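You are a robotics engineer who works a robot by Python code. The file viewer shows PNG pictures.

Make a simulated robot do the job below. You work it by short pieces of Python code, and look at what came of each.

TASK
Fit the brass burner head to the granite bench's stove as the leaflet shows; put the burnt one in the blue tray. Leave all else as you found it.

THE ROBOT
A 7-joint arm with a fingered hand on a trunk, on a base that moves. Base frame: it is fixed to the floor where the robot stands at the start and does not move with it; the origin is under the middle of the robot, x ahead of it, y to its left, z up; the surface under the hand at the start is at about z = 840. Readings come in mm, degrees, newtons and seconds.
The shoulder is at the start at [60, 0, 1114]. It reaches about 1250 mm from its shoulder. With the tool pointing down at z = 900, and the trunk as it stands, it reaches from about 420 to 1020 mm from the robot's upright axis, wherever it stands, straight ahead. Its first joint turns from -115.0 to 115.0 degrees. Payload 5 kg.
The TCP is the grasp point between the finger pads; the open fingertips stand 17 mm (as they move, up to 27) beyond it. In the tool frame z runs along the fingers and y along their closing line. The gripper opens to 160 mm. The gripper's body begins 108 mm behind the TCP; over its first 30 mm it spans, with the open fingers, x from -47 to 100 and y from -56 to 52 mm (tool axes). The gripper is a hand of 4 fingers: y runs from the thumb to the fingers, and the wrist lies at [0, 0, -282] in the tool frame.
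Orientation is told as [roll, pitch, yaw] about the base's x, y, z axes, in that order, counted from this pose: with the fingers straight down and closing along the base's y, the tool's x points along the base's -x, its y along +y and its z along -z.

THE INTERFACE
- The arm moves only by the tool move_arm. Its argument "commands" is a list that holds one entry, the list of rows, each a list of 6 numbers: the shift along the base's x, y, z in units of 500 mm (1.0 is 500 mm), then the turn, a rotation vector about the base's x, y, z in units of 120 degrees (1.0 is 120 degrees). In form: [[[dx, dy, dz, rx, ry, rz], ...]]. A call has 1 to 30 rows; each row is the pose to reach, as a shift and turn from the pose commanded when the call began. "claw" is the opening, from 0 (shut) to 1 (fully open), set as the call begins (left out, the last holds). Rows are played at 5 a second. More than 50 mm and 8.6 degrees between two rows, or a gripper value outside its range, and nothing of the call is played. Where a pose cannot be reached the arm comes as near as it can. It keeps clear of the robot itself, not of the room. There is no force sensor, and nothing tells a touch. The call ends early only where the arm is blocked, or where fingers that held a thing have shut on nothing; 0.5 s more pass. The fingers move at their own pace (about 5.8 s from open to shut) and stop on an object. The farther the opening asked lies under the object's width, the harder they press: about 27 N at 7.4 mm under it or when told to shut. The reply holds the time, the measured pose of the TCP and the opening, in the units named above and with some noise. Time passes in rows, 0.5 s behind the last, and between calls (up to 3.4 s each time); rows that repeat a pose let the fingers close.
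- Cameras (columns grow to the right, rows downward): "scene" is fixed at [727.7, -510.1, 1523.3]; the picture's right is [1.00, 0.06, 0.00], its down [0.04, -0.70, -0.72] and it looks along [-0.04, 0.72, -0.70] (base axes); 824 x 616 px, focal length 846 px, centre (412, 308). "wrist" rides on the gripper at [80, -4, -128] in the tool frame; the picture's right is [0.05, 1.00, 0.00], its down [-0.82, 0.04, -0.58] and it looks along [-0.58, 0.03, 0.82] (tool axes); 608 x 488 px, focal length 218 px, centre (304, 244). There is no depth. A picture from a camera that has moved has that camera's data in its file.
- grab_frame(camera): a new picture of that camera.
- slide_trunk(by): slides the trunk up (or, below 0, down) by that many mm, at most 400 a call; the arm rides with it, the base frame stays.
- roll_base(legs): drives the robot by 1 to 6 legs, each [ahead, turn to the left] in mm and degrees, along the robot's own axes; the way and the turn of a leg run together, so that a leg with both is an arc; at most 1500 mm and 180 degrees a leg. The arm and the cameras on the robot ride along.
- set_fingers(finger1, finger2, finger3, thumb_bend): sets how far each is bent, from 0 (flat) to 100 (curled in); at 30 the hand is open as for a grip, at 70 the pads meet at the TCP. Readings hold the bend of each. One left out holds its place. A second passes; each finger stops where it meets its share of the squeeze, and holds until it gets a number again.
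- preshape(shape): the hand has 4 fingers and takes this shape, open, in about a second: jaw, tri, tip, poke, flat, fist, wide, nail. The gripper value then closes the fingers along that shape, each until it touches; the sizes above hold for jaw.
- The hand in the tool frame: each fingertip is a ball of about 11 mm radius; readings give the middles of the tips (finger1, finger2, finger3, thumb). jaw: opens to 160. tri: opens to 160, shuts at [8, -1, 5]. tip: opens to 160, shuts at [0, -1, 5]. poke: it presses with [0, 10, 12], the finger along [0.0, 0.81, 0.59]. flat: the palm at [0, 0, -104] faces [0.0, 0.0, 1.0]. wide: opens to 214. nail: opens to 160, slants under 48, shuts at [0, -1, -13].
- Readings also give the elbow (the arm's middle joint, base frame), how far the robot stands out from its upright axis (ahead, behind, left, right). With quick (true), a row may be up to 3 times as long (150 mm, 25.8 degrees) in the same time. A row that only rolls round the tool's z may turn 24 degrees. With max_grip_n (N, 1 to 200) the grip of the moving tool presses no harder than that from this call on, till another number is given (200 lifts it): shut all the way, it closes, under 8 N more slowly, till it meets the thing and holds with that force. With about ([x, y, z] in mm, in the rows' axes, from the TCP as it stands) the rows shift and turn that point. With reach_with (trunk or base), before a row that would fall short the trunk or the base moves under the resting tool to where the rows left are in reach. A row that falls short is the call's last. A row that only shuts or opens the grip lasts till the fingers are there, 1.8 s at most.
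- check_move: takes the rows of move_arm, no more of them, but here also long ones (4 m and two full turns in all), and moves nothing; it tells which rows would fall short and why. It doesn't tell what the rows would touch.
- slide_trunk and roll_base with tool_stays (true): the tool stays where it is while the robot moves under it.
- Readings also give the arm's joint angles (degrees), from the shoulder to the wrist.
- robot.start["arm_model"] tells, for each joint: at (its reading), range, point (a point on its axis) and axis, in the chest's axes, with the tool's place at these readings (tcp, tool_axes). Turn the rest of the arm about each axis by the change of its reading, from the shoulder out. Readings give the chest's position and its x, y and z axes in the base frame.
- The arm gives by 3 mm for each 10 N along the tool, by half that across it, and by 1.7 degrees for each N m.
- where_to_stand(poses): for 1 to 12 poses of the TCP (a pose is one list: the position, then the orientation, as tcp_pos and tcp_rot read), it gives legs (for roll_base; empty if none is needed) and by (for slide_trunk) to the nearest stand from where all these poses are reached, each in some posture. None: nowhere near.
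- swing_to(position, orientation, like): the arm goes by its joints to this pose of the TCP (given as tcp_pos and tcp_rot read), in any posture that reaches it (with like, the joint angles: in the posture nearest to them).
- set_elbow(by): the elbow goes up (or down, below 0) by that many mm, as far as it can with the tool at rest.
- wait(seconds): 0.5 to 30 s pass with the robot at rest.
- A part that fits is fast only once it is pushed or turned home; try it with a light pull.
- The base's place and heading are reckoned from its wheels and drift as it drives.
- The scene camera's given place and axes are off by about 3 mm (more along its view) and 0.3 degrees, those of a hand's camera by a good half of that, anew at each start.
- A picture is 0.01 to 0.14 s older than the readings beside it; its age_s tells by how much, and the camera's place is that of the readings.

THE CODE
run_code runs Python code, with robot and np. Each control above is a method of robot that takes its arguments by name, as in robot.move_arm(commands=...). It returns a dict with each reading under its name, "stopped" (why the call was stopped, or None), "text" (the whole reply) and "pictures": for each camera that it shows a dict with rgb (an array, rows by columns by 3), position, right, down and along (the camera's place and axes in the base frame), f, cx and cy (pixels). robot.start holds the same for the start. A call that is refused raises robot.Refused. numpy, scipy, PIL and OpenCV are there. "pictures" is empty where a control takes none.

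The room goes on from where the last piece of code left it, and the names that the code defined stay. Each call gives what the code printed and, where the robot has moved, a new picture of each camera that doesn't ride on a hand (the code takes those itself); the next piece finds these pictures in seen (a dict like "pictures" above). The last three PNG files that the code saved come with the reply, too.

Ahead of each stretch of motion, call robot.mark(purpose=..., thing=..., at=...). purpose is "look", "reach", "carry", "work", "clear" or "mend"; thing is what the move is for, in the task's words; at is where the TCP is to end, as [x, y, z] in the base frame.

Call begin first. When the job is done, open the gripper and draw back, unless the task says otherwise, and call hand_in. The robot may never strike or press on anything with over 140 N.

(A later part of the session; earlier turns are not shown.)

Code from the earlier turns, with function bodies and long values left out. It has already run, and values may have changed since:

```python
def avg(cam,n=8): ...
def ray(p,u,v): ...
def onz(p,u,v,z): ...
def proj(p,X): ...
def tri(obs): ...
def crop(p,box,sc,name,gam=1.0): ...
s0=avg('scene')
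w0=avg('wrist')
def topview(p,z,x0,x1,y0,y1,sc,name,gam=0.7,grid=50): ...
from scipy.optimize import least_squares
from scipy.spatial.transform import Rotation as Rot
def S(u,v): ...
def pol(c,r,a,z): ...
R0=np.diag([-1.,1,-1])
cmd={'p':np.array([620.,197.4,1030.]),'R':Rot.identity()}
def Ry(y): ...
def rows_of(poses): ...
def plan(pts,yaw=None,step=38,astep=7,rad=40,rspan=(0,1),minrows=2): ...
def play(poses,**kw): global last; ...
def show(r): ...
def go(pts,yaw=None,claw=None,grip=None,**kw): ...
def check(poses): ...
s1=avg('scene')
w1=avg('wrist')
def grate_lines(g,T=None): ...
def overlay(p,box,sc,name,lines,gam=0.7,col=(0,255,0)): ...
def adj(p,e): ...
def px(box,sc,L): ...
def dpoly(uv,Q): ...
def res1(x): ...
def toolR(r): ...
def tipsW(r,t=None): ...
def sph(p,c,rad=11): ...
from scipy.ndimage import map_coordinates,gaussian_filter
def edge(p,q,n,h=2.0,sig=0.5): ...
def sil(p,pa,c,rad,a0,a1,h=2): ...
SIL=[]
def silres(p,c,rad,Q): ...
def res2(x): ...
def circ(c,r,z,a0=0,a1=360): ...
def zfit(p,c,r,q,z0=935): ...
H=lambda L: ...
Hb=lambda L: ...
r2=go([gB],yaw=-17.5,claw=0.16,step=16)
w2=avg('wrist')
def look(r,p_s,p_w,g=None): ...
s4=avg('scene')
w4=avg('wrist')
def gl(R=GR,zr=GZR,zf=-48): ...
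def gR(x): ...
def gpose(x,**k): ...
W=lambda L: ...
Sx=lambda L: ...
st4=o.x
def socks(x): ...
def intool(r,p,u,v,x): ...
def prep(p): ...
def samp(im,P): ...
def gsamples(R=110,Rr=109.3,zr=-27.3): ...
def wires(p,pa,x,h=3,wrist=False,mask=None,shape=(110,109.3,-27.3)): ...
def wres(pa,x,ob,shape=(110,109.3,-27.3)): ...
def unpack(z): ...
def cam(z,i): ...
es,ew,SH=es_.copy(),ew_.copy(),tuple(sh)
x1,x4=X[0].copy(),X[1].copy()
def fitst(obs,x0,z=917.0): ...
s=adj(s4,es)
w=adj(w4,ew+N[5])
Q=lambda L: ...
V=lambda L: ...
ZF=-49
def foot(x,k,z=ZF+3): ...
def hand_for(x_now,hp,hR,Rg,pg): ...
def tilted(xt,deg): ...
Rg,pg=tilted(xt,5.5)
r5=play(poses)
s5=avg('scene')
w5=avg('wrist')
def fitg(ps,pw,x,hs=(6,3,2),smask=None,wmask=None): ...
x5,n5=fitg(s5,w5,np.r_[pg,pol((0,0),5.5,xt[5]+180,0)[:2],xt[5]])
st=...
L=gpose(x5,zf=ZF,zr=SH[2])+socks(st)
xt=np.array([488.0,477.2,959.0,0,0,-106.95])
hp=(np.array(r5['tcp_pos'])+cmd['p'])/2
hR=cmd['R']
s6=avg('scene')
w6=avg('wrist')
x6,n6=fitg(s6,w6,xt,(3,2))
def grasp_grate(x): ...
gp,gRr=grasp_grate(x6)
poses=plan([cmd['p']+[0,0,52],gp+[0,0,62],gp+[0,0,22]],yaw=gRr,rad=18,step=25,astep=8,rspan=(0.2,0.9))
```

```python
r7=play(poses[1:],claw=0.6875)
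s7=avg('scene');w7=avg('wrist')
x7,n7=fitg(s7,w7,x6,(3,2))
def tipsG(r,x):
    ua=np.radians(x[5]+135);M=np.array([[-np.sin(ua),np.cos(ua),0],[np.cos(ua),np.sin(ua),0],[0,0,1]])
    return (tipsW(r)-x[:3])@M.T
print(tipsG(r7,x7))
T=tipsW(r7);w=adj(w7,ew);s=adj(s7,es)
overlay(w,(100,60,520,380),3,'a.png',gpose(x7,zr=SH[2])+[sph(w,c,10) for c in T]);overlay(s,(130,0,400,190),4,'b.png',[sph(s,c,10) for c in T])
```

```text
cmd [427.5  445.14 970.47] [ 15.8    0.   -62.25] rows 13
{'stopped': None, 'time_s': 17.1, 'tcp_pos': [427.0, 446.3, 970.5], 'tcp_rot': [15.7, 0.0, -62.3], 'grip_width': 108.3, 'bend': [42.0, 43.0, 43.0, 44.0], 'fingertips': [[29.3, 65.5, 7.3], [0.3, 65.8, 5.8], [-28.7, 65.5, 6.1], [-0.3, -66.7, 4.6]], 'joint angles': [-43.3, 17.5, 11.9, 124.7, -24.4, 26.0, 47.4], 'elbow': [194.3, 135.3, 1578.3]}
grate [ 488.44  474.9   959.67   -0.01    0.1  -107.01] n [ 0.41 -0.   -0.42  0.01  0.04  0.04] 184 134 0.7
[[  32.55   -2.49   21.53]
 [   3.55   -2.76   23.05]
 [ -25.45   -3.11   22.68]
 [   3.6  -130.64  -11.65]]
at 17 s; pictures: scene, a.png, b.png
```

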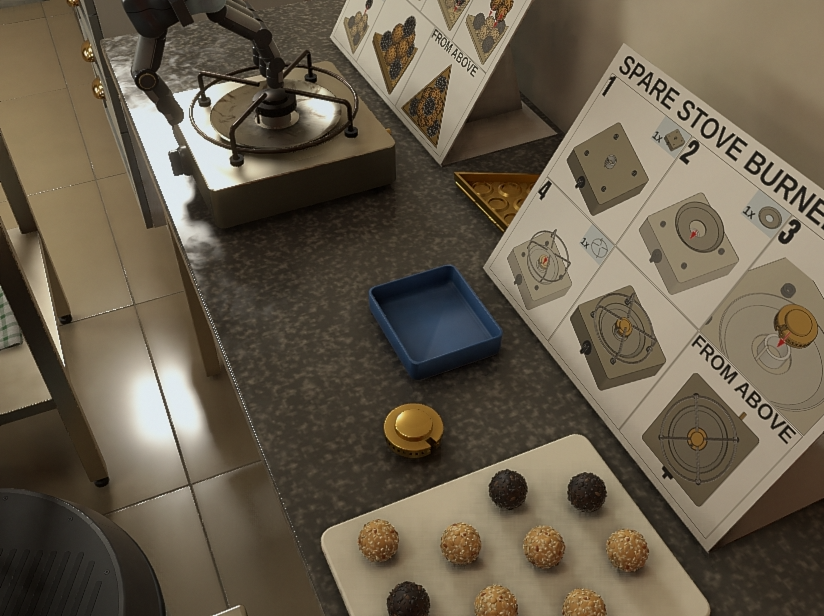

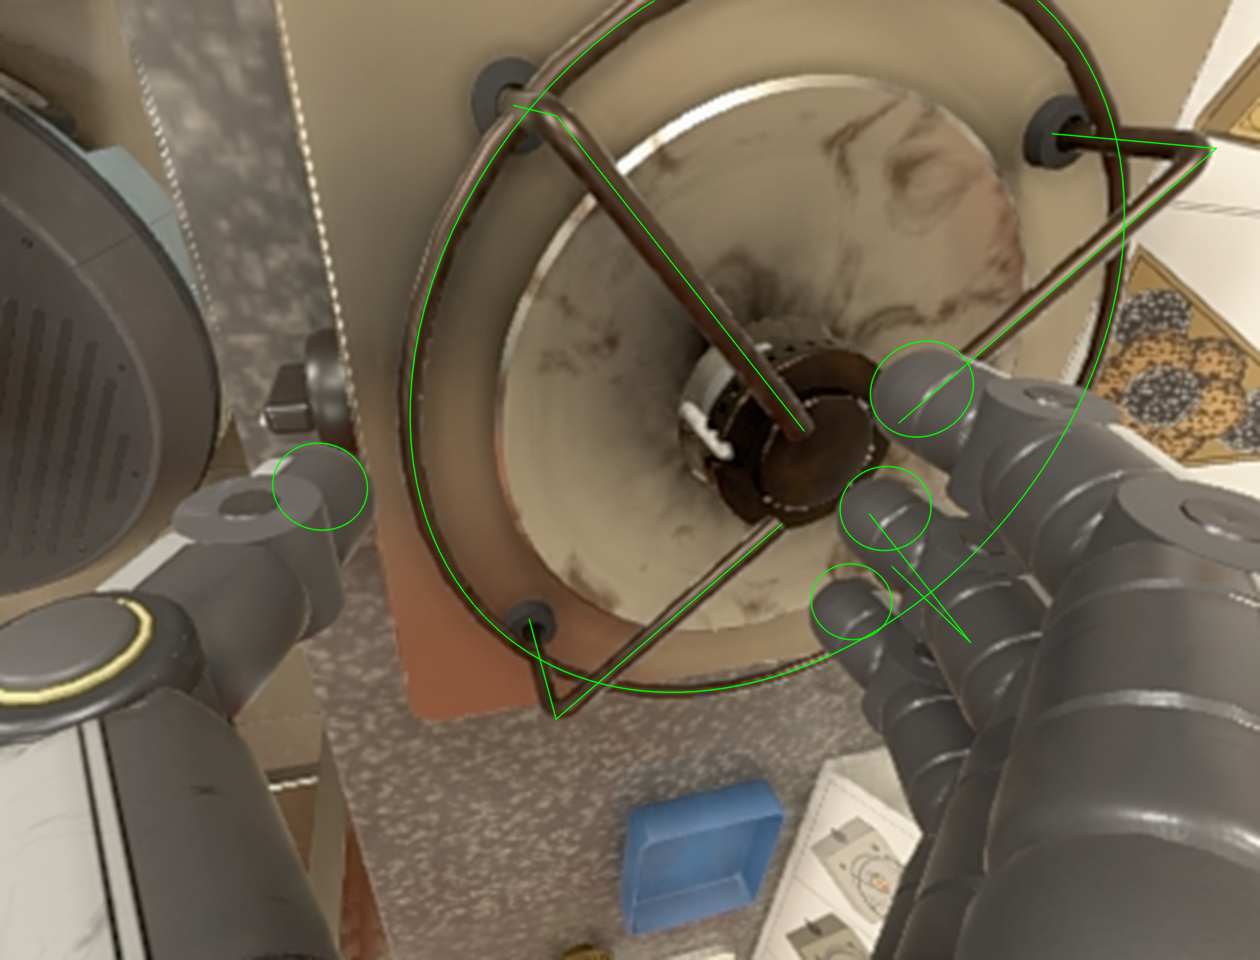

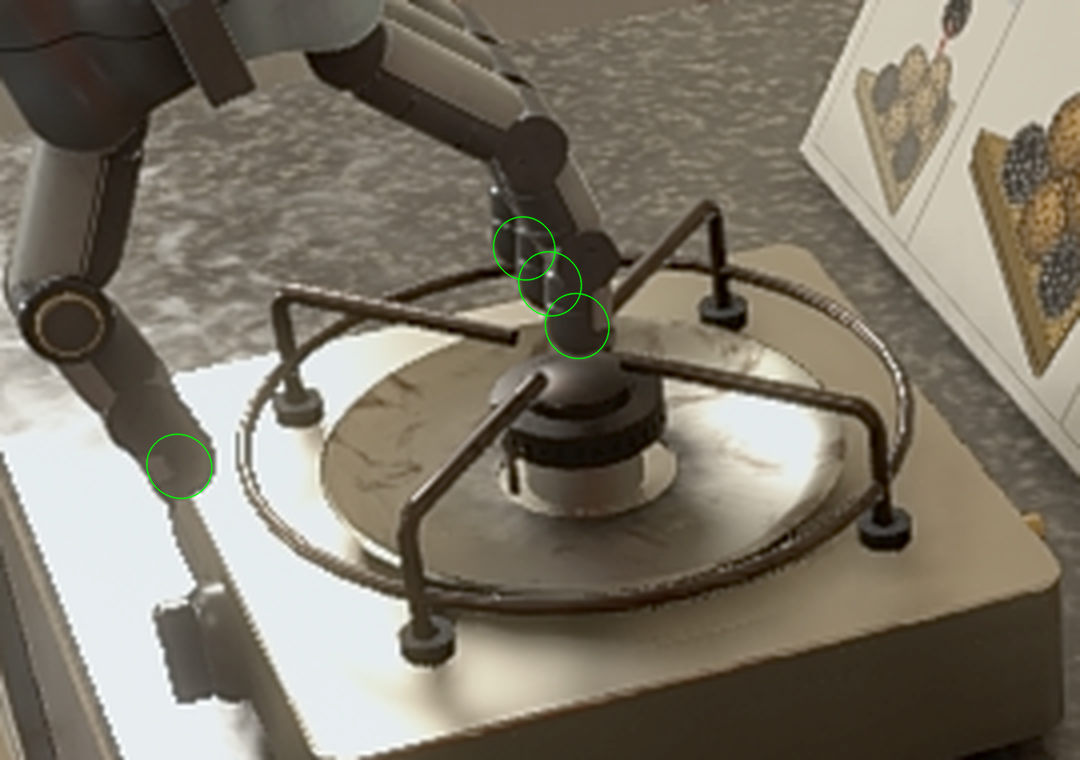

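```python
T2=tipsW(r2,[[30,23,6],[0,23,6],[-30,23,6]]);T7=tipsW(r7,[[30,65.6,6.3],[0,65.6,6.3],[-30,65.6,6.3]])
SIL2=[q for q in SIL if not q[3]]
for i in range(3):
    SIL2.append(('w',w2,T2[i],False,sil(w2,adj(w2,ew),T2[i],10,95,225)))
    SIL2.append(('w',w7,T7[i],False,sil(w7,adj(w7,ew),T7[i],10,90,205,2.5)))
views=[(s1,0,0),(w0,0,1),(w1,0,1),(w2,0,1),(s4,1,0),(w4,1,1),(s5,2,0),(w5,2,1),(s6,3,0),(w6,3,1),(s7,4,0),(w7,4,1)]
def unpack(z): return z[0:6],z[6:12],[np.r_[z[12:15],0,0,z[15]],z[16:22],z[22:28],z[28:34],np.r_[z[34:36],z[14],0,0,z[36]]],z[37:40],z[40:42],z[42:].reshape(-1,6)
z=np.r_[es,ew,x1[:3],x1[5],x4,x5,x6,x7[:2],x7[5],SH,10,12,np.zeros(6*len(views))]
import functools
_gs=gsamples
gsamples=functools.lru_cache(64)(_gs)
for it,h in enumerate((3,2)):
    es_,ew_,X,sh,fr,N=unpack(z)
    OB=[wires(p,cam(z,i),X[k],h if isw else h*.7,isw,shape=sh,mask=(lambda q:200<q[0]<285 and q[1]<52) if p is s4 else None) for i,(p,k,isw) in enumerate(views)]
    def res(z):
        es_,ew_,X,sh,fr,N=unpack(z);r=[]
        for i,(p,k,isw) in enumerate(views): r+=list(wres(cam(z,i),X[k],OB[i],sh)/(0.8 if isw else 0.6))
        for k,p,c,th,Q in SIL2: r+=list(np.array(silres(adj(p,ew_ if k=='w' else es_),c,fr[0],Q))/1.2)
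        return np.r_[r,es_/[3,3,5,.3,.3,.3],ew_/[1.7,1.7,2.5,.17,.17,.17],(N/[.45,.45,.45,.1,.1,.1]).ravel(),(fr-[10,12])/0.3]
    o=least_squares(res,z,loss='soft_l1',max_nfev=15);z=o.x
    es_,ew_,X,sh,fr,N=unpack(z)
    print([(len(ob),float(np.std(wres(cam(z,i),X[views[i][1]],ob,sh)).round(2))) for i,ob in enumerate(OB)])
print(es_,ew_,*X,sh,fr,N,sep='\n')
print(tipsG(r7,X[4]))
```

```text
[(194, 0.46), (31, 0.98), (118, 0.66), (110, 0.41), (154, 0.47), (110, 0.53), (178, 0.48), (103, 0.67), (166, 0.41), (77, 0.94), (186, 0.48), (139, 0.61)]
[(187, 0.36), (34, 0.81), (111, 0.39), (110, 0.35), (152, 0.4), (109, 0.43), (171, 0.34), (100, 0.57), (165, 0.37), (82, 0.67), (184, 0.42), (134, 0.3)]
[ 0.15  0.36 -3.17  0.09 -0.    0.05]
[ 0.36 -1.09  2.02  0.11  0.17 -0.05]
[ 502.22  473.89  959.26    0.      0.   -107.42]
[ 505.48  470.5   993.11   13.22   14.71 -111.71]
[ 491.3   475.38  969.24    3.45    4.77 -107.75]
[ 487.69  476.71  958.91   -0.      0.11 -107.22]
[ 487.97  475.1   959.26    0.      0.   -107.  ]
[110.05 109.73 -26.67]
[10.18 12.  ]
[[-0.    0.    0.    0.    0.   -0.  ]
 [-0.2  -0.08 -0.05 -0.01  0.02 -0.04]
 [ 0.55  0.45  0.72 -0.04  0.06 -0.04]
 [-0.11 -0.03 -0.09 -0.06 -0.07  0.02]
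 [-0.   -0.   -0.   -0.    0.    0.  ]
 [-0.22 -0.46 -0.13  0.16  0.03 -0.1 ]
 [-0.    0.   -0.    0.    0.    0.  ]
 [-0.14  0.07  0.24  0.07 -0.03  0.04]
 [-0.   -0.    0.   -0.   -0.    0.  ]
 [-0.51 -1.01 -0.96  0.08 -0.05  0.03]
 [ 0.    0.    0.   -0.    0.    0.  ]
 [ 0.44 -0.21 -0.1  -0.01  0.04  0.02]]
[[  32.15   -2.17   21.93]
 [   3.15   -2.44   23.46]
 [ -25.84   -2.79   23.09]
 [   3.21 -130.32  -11.24]]
at 17 s; pictures: none, as the robot has not moved
```

```python
es,ew,SH=es_.copy(),ew_.copy(),tuple(sh);x7=X[4].copy()
gp,gRr=grasp_grate(x7);gp=gp+pol((0,0),-0.6,118,0)
robot.mark(purpose='mend',thing='pan support of the stove',at=[float(v) for v in gp])
r=play([(gp+[0,0,z],gRr) for z in (16,8,2,0)]);print(tipsG(r,x7))
if r['stopped'] is None and abs(r['tcp_pos'][2]-gp[2])<2:
    r8=robot.set_fingers(finger1=53,finger3=53,thumb_bend=53);show(r8)
    s8=avg('scene');w8=avg('wrist')
    x8,n8=fitg(s8,w8,x7,(3,2));print(tipsG(r8,x8))
    overlay(adj(w8,ew+n8),(100,60,520,380),3,'a.png',gpose(x8,zr=SH[2]));overlay(adj(s8,es),(130,0,400,190),4,'b.png',[])
```

```text
cmd [427.88 442.48 948.73] [ 15.8   0.  -62. ] rows 4
{'stopped': None, 'time_s': 18.4, 'tcp_pos': [427.6, 442.4, 949.8], 'tcp_rot': [15.7, 0.0, -62.2], 'grip_width': 108.3, 'bend': [42.0, 43.0, 43.0, 44.0], 'fingertips': [[29.3, 65.5, 7.3], [0.3, 65.8, 5.8], [-28.7, 65.5, 6.1], [-0.3, -66.7, 4.6]], 'joint angles': [-44.5, 19.3, 10.3, 125.7, -26.5, 23.2, 49.4], 'elbow': [198.6, 148.8, 1569.3]}
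[[  28.54   -3.52    1.23]
 [  -0.46   -3.74    2.76]
 [ -29.46   -4.04    2.39]
 [  -0.62 -131.62  -31.94]]
{'stopped': None, 'time_s': 19.5, 'tcp_pos': [427.0, 442.2, 949.5], 'tcp_rot': [15.3, 0.1, -62.1], 'grip_width': 101.3, 'bend': [47.0, 43.0, 48.0, 48.0], 'fingertips': [[29.6, 57.3, 7.4], [0.3, 65.8, 5.8], [-29.9, 54.8, 7.3], [-0.1, -54.7, 4.8]], 'joint angles': [-44.1, 19.4, 10.8, 125.5, -25.9, 23.7, 48.7], 'elbow': [203.3, 148.9, 1569.4]}
grate [ 488.98  475.57  959.35    0.01    0.03 -107.13] n [-0.97 -0.13  1.39 -0.01  0.   -0.05] 179 138 0.76
[[  29.09  -13.19   -1.82]
 [  -0.21   -5.39    1.92]
 [ -30.41  -15.59   -2.48]
 [  -0.62 -121.89  -28.92]]
at 20 s; pictures: scene, a.png, b.png
```

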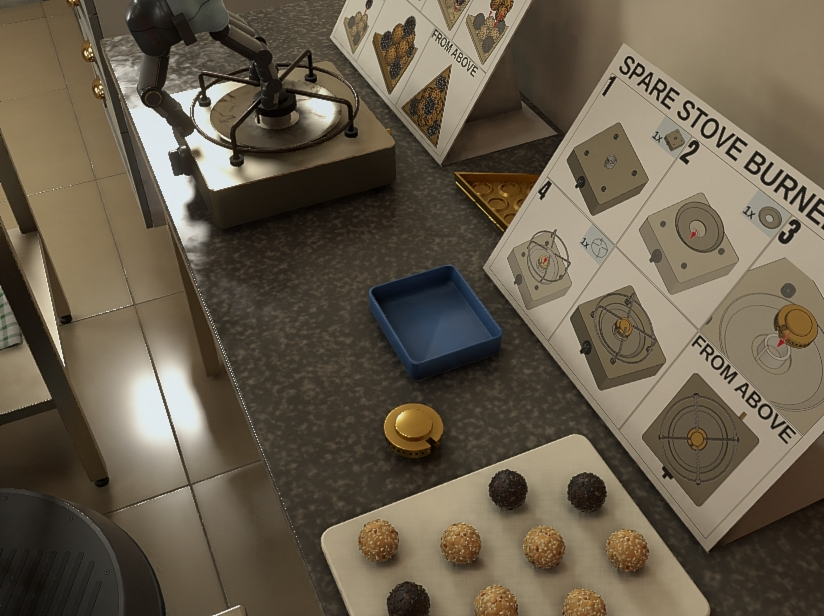

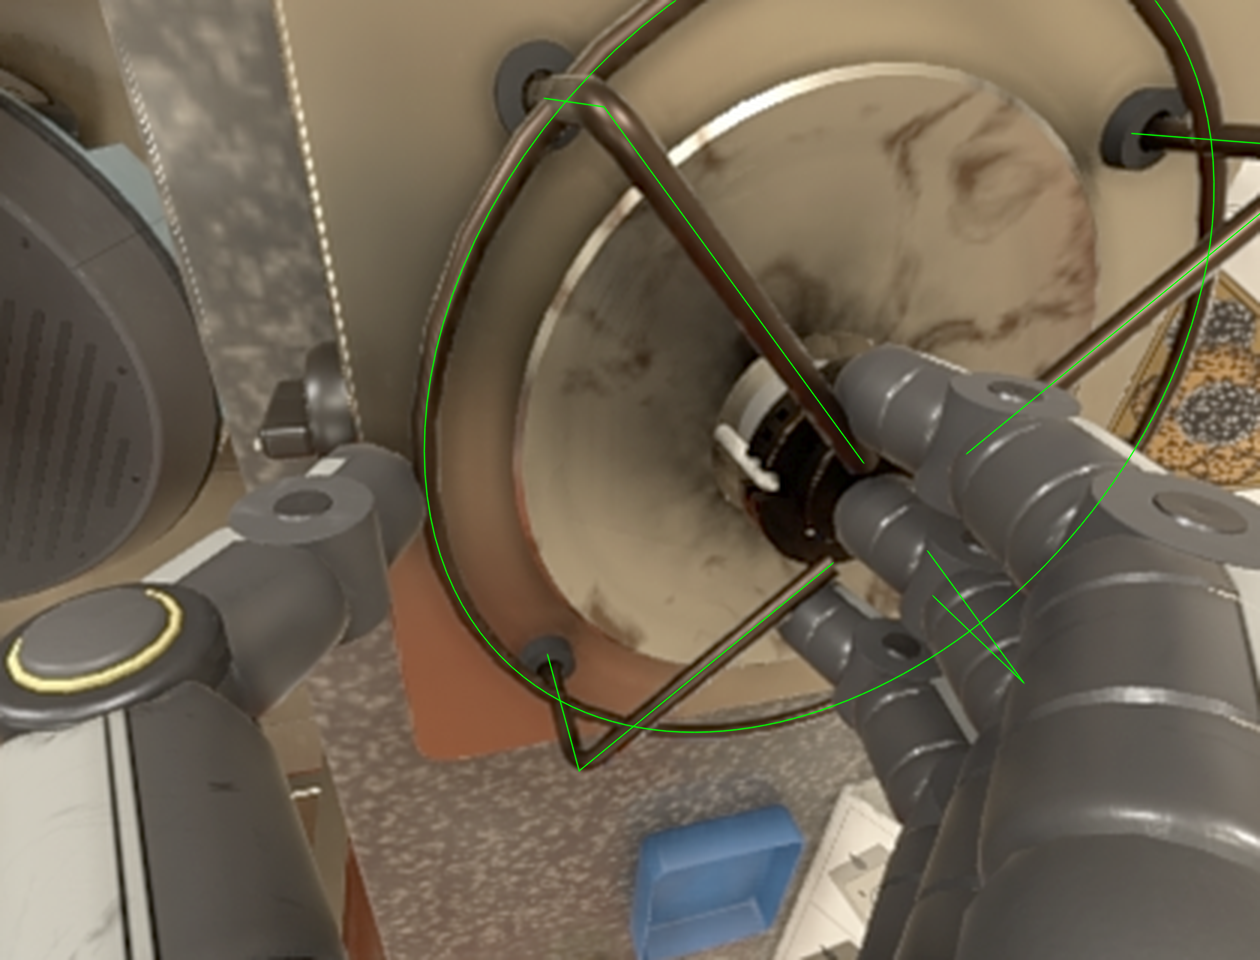

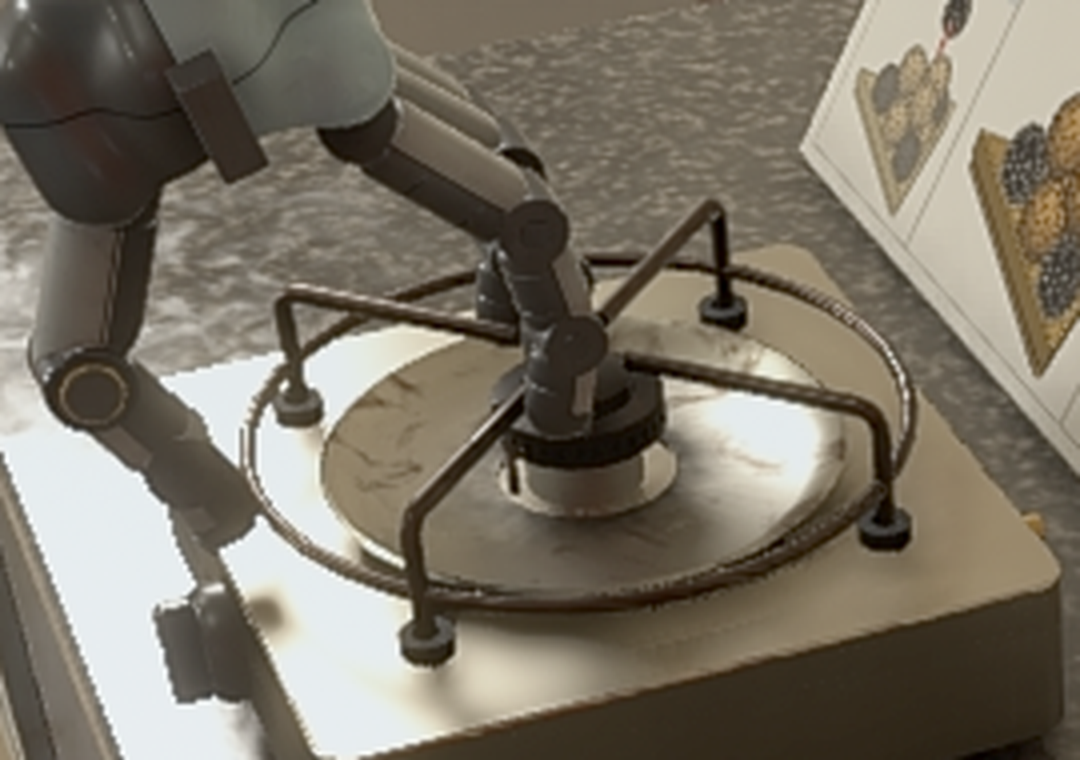

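```python
u=pol((0,0),1,28,0);v=pol((0,0),1,118,0)
park=gp+v*272+u*12+[0,0,-70]
robot.mark(purpose='carry',thing='pan support of the stove',at=[float(x) for x in park])
r9=play([(gp-1.2*u+[0,0,z],gRr) for z in (2,6,11,15)])
s9=avg('scene');w9=avg('wrist')
x9,n9=fitg(s9,w9,x8+[0,0,14,0,0,0]);print(tipsG(r9,x9))
for k in range(4): print(foot(x9,k,ZF)-pol(st[:2],110,st[2]+90*k,st[3]))
overlay(adj(w9,ew+n9),(100,60,520,380),3,'a.png',gpose(x9,zr=SH[2]));overlay(adj(s9,es),(130,0,400,190),4,'b.png',socks(st))
```

```text
cmd [426.82 441.91 963.73] [ 15.8   0.  -62. ] rows 4
{'stopped': None, 'time_s': 20.9, 'tcp_pos': [427.0, 441.4, 964.2], 'tcp_rot': [15.3, 0.1, -62.2], 'grip_width': 101.3, 'bend': [46.0, 43.0, 47.0, 48.0], 'fingertips': [[29.6, 57.3, 7.4], [0.3, 65.8, 5.8], [-29.9, 55.8, 7.8], [-0.1, -54.7, 4.8]], 'joint angles': [-43.2, 18.0, 11.7, 125.1, -24.4, 25.5, 47.3], 'elbow': [197.9, 140.0, 1576.8]}
grate [ 488.84  476.23  973.94    0.16   -0.12 -107.24] n [-0.61 -0.12  0.71  0.   -0.03 -0.02] 179 141 0.65
[[  27.6   -13.75   -1.71]
 [  -1.7    -5.95    2.02]
 [ -31.9   -15.04   -2.6 ]
 [  -2.13 -122.44  -28.81]]
[ 0.46 -0.47  6.99]
[ 1.06 -1.59  7.48]
[ 2.18 -1.    7.7 ]
[1.59 0.13 7.21]
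at 21 s; pictures: scene, a.png, b.png
```

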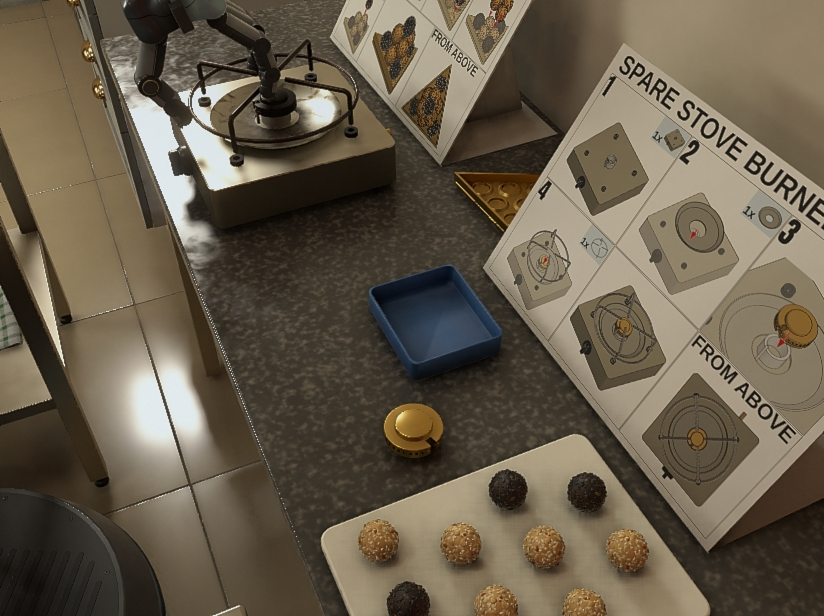

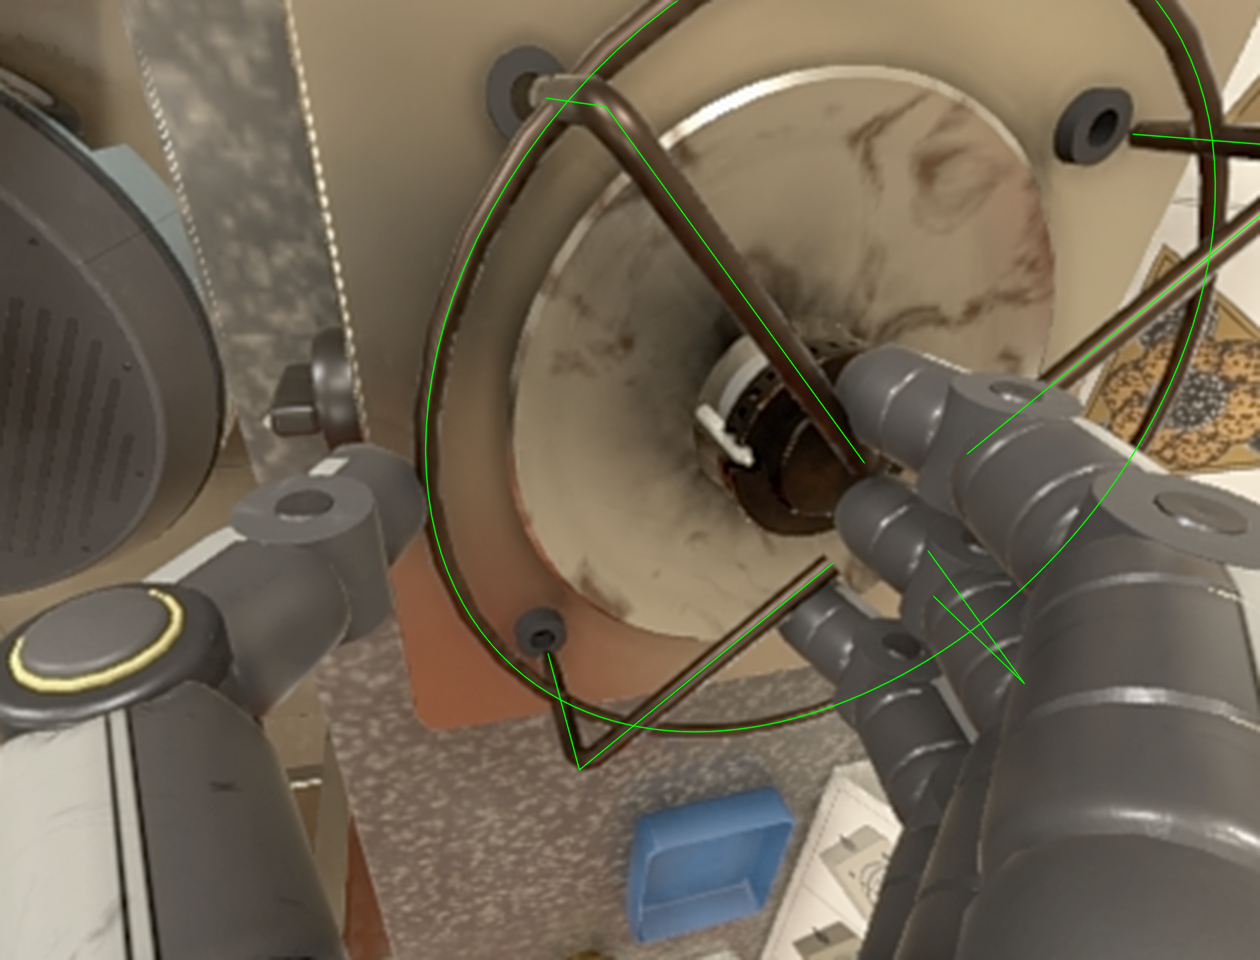

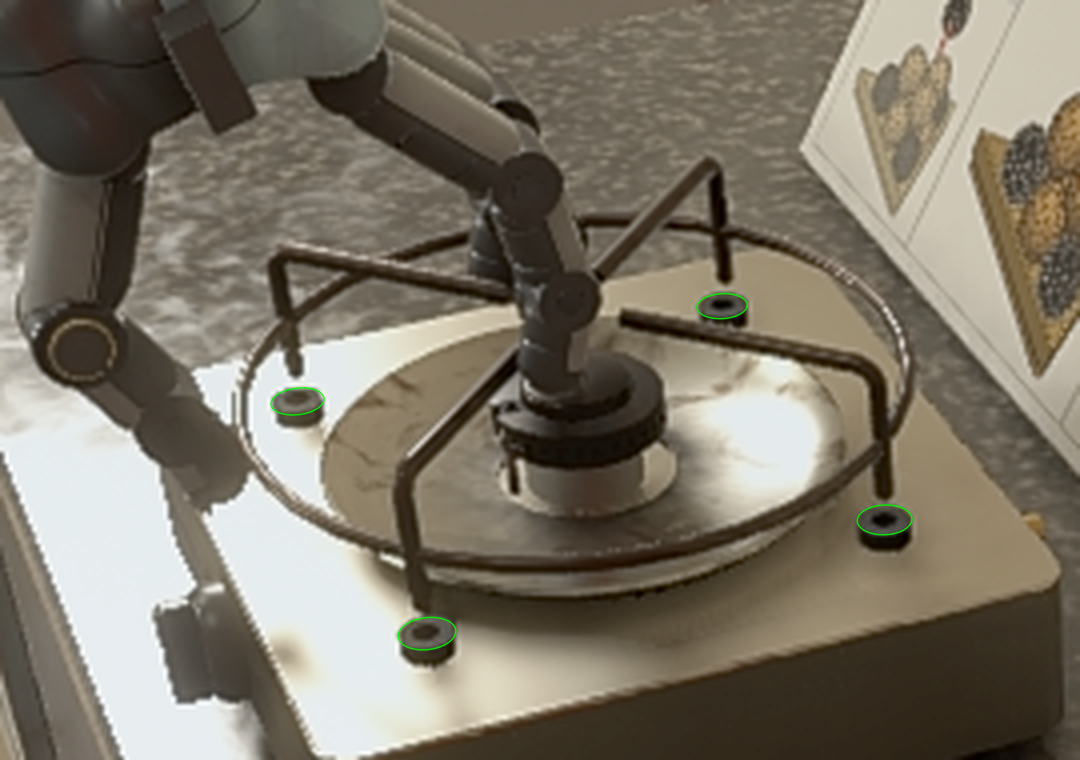

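```python
def patch(p,z,c,h=40,d=1.0):
    X,Y=np.meshgrid(np.arange(-h,h,d)+c[0],np.arange(-h,h,d)+c[1]);uv=proj(p,np.stack([X,Y,np.full_like(X,z)],-1))
    a=samp(p['rgb'].astype(np.float32),uv).mean(-1);a=gaussian_filter(a,1.2)-gaussian_filter(a,6);return (a-a.mean())/a.std()
for a,b,c in [(adj(s0,es),adj(w0,ew),(560,120)),(adj(s1,es),adj(w0,ew),(600,280)),(adj(s1,es),adj(w1,ew),(400,740)),(adj(w2,ew),adj(w1,ew),(380,720))]:
    zs=np.arange(830,850,0.5);cs=[(patch(a,z_,c)*patch(b,z_,c)).mean() for z_ in zs];print(zs[np.argmax(cs)],max(cs))
pc=x9[:3]+v*272+u*12
xp=np.r_[pc[:2],889,0,0,x9[5]]
overlay(adj(w1,ew),(0,0,608,488),2,'a.png',gpose(xp))
overlay(adj(s1,es),(80,0,450,200),3,'b.png',gpose(xp))
park=cmd['p']+v*272+u*12;park[2]=gp[2]-70
poses=plan([cmd['p']+[0,0,38],[*park[:2],gp[2]+53],park+[0,0,10]],step=26,rad=25)
print(len(poses));check(poses)
```

```text
841.5 0.8708801
841.5 0.91664827
843.0 0.30786362
840.0 0.82346404
21
every row is in reach
fingertips at the last pose, as now bent (base frame): [[345.0, 741.0, 898.0], [366.0, 718.0, 901.0], [373.0, 688.0, 898.0], [264.0, 664.0, 869.0]]
at 21 s; pictures: scene, a.png, b.png
```

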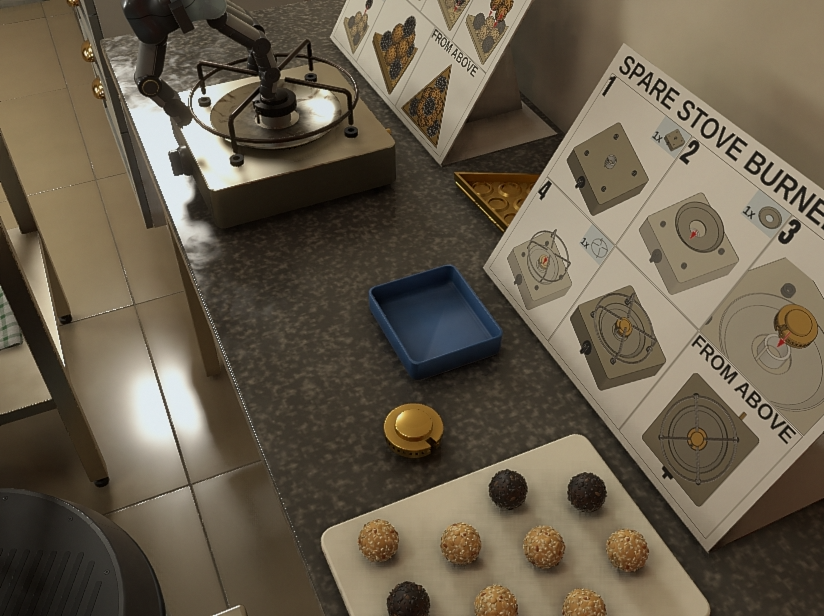

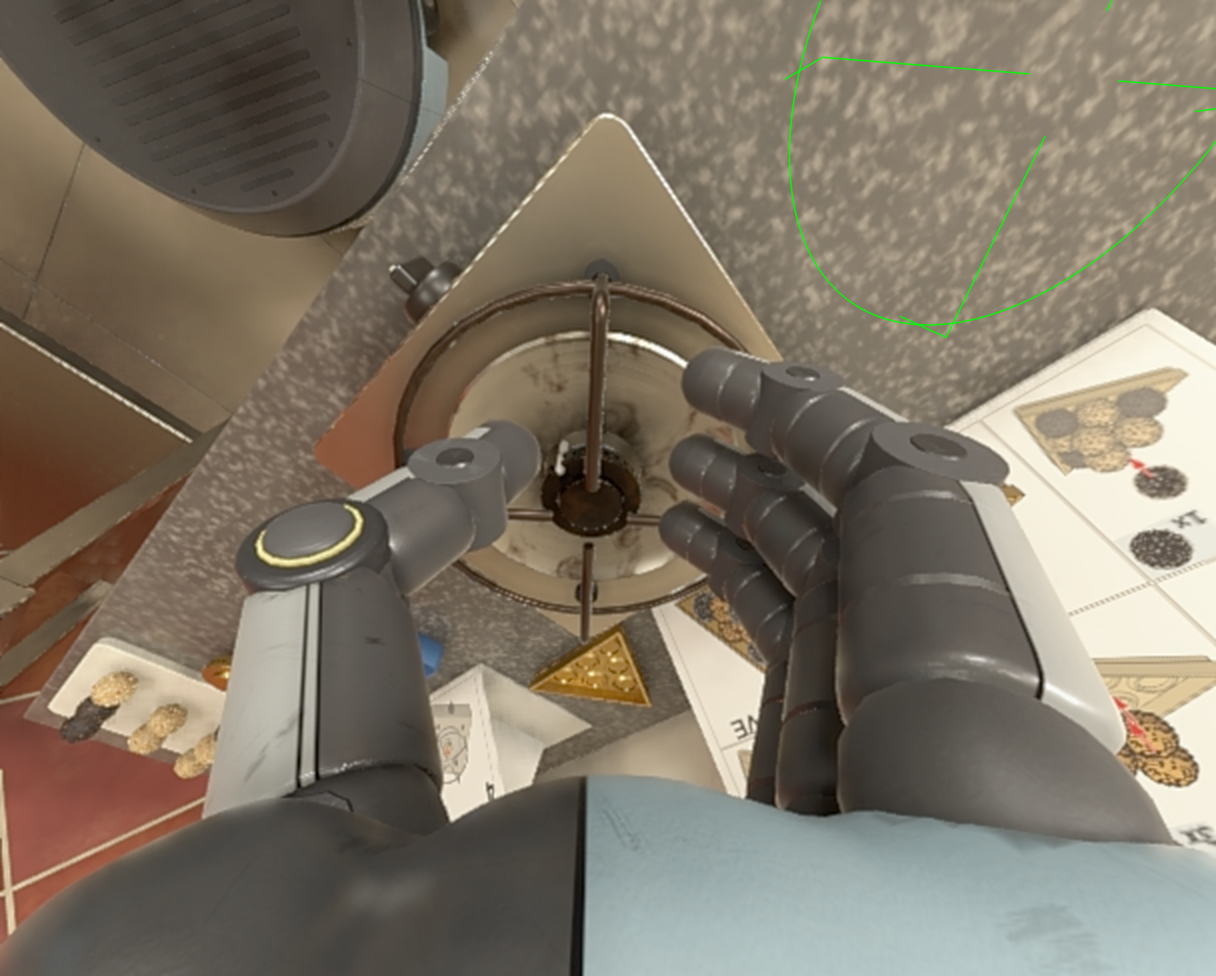

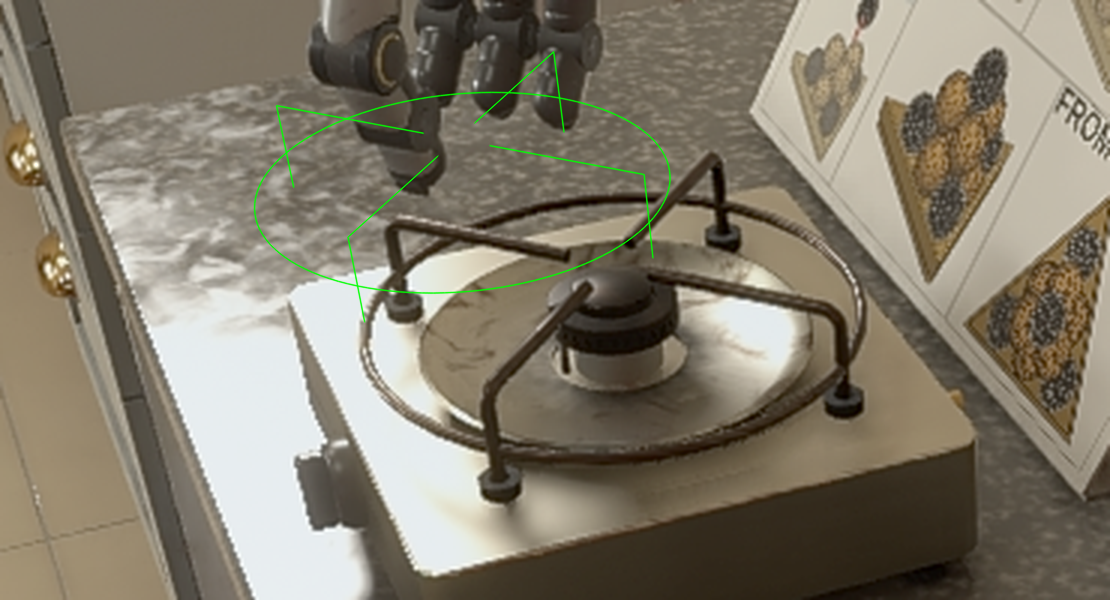

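```python
print([(onz(adj(w1,ew),a/2,b/2,910)-x1[:3])@v for a,b in [(700,238),(760,330)]])
park[2]=gp[2]-69.3
robot.mark(purpose='carry',thing='pan support of the stove',at=[float(x) for x in park])
poses=plan([cmd['p']+[0,0,38],[*park[:2],gp[2]+53],park+[0,0,3]],step=26,rad=25)+[(park,cmd['R'])]
r10=play(poses)
s10=avg('scene');w10=avg('wrist')
x10,n10=fitg(s10,w10,xp);print(tipsG(r10,x10))
overlay(adj(w10,ew+n10),(0,0,608,488),2,'a.png',gpose(x10,zr=SH[2]));overlay(adj(s10,es),(130,0,400,190),4,'b.png',gpose(x10,zr=SH[2]))
```

```text
[np.float64(124.37249027985283), np.float64(123.40442048169785)]
cmd [309.72 687.71 879.43] [ 15.8   0.  -62. ] rows 22
{'stopped': None, 'time_s': 25.8, 'tcp_pos': [310.5, 688.2, 880.4], 'tcp_rot': [16.0, 0.1, -62.0], 'grip_width': 101.3, 'bend': [46.0, 43.0, 47.0, 48.0], 'fingertips': [[29.6, 57.3, 7.4], [0.3, 65.8, 5.8], [-29.9, 55.8, 7.8], [-0.1, -54.7, 4.8]], 'joint angles': [-66.1, 39.3, 11.2, 101.3, -35.0, 33.6, 74.5], 'elbow': [194.1, 322.6, 1473.1]}
grate [ 371.07  722.42  890.24    0.51   -0.75 -107.09] n [ 0.12 -0.01  0.18 -0.01  0.01  0.01] 139 148 0.72
[[  27.78  -12.47   -1.1 ]
 [  -1.51   -4.69    2.73]
 [ -31.72  -13.7    -2.  ]
 [  -2.05 -120.8   -29.53]]
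at 26 s; pictures: scene, a.png, b.png
```

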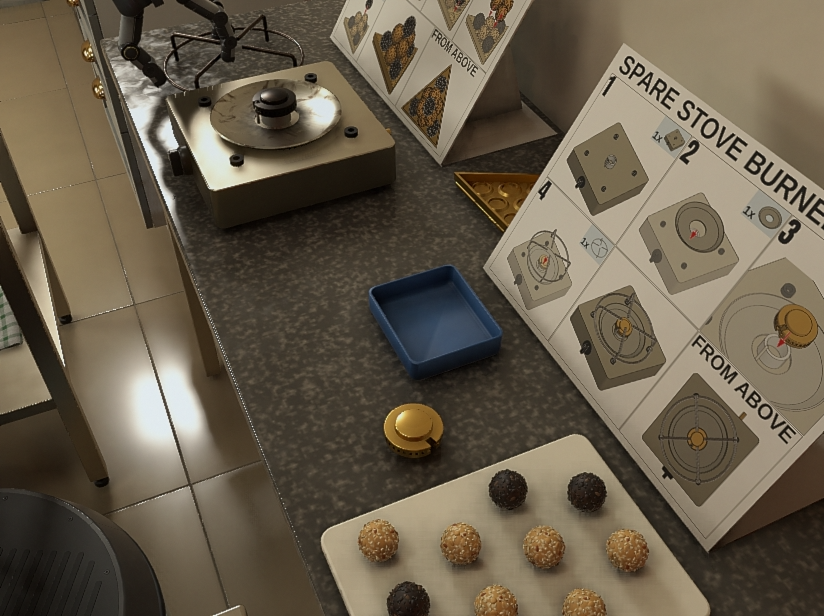

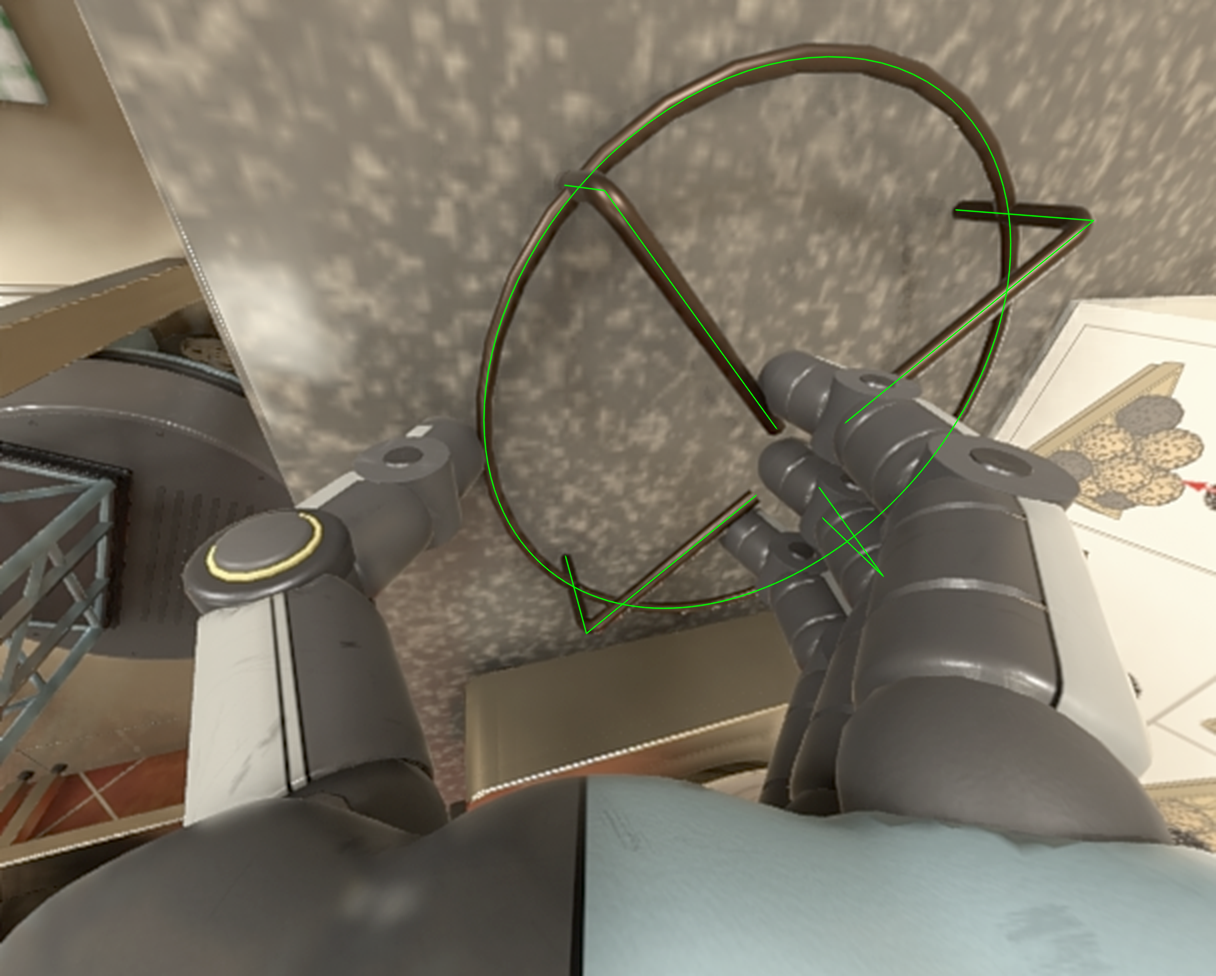

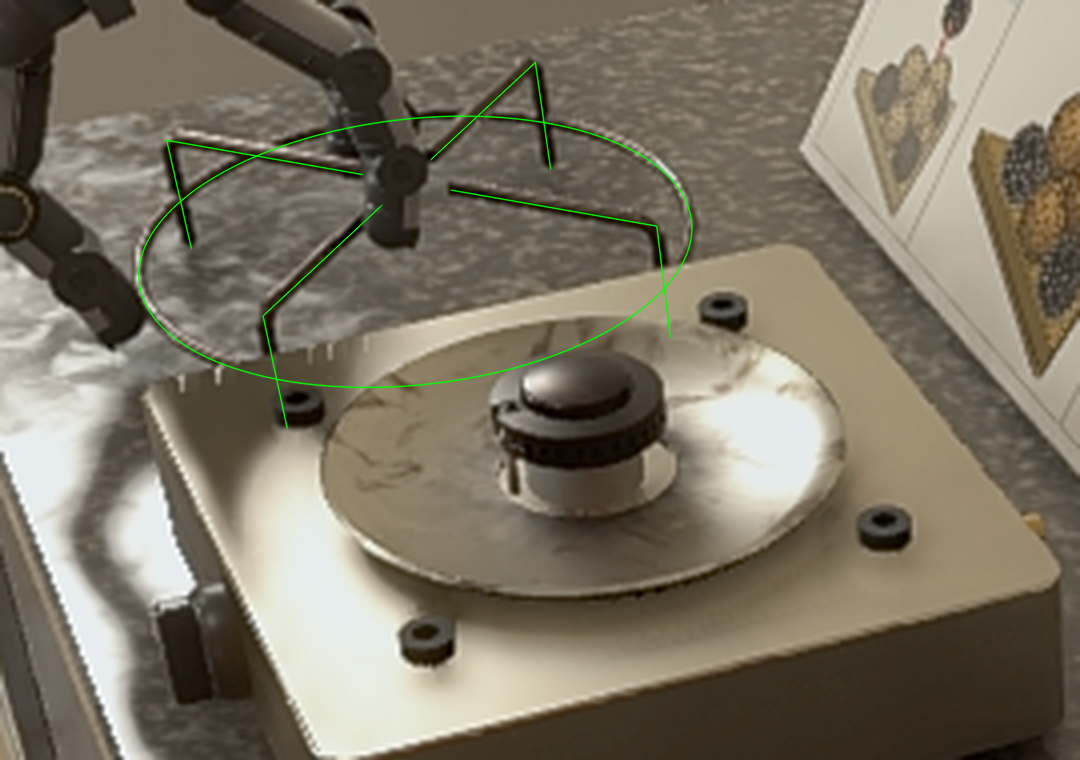

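```python
parkR=cmd['R']
robot.mark(purpose='clear',thing='pan support of the stove',at=[float(x) for x in park+[0,0,60]])
r=robot.set_fingers(finger1=42.5,finger3=42.5,thumb_bend=42);show(r)
s11=avg('scene',4);w11=avg('wrist',4)
x11,n11=fitg(s11,w11,x10,(3,2));print(tipsG(r,x11))
hc=np.array([487.8,476.0])
robot.mark(purpose='reach',thing='burnt burner head',at=[*map(float,hc),941.])
r12=go([park+[0,0,125],[*hc,1010],[*hc,985]],yaw=-17,rad=45,step=32,rspan=(0.14,0.9),astep=8,claw=0.70)
s12=avg('scene');w12=avg('wrist')
def headL(c,z=942): return [circ(c,28.5,z),circ(c,28.5,z-11),circ(c,18,z+5)]
overlay(adj(w12,ew),(200,170,400,330),6,'a.png',headL(hc),0.6);overlay(adj(s12,es),(200,40,350,170),7,'b.png',headL(hc),0.6)
crop(s12,(355,255,515,390),7,'c.png',0.6)
```

```text
{'stopped': None, 'time_s': 27.1, 'tcp_pos': [310.7, 688.1, 880.2], 'tcp_rot': [15.7, 0.3, -62.0], 'grip_width': 124.1, 'bend': [42.0, 43.0, 42.0, 41.0], 'fingertips': [[29.9, 67.1, 5.8], [0.3, 65.8, 5.8], [-30.6, 66.4, 6.0], [0.2, -69.0, 3.8]], 'joint angles': [-65.7, 39.3, 11.5, 101.2, -34.6, 33.6, 74.1], 'elbow': [197.5, 323.1, 1474.8]}
grate [ 372.25  721.74  889.75    0.02    0.06 -106.93] n [-0.65 -0.06 -1.21 -0.   -0.01 -0.  ] 140 131 0.69
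[[  29.04   -3.94    3.18]
 [  -0.56   -5.23    2.68]
 [ -31.46   -4.63    2.48]
 [  -0.33 -135.54  -31.88]]
cmd [487.8 476.  985. ] [  0.   0. -17.] rows 17
{'stopped': None, 'time_s': 30.8, 'tcp_pos': [487.1, 476.3, 985.7], 'tcp_rot': [0.0, 0.0, -16.9], 'grip_width': 112.1, 'bend': [42.0, 42.0, 42.0, 42.0], 'fingertips': [[29.9, 67.1, 5.8], [-0.7, 65.9, 7.1], [-30.6, 66.4, 6.0], [0.2, -69.0, 3.8]], 'joint angles': [-23.8, 30.4, 31.8, 104.3, -20.2, 50.9, -8.1], 'elbow': [310.5, 134.6, 1524.2]}
at 31 s; pictures: scene, a.png, b.png, c.png
```

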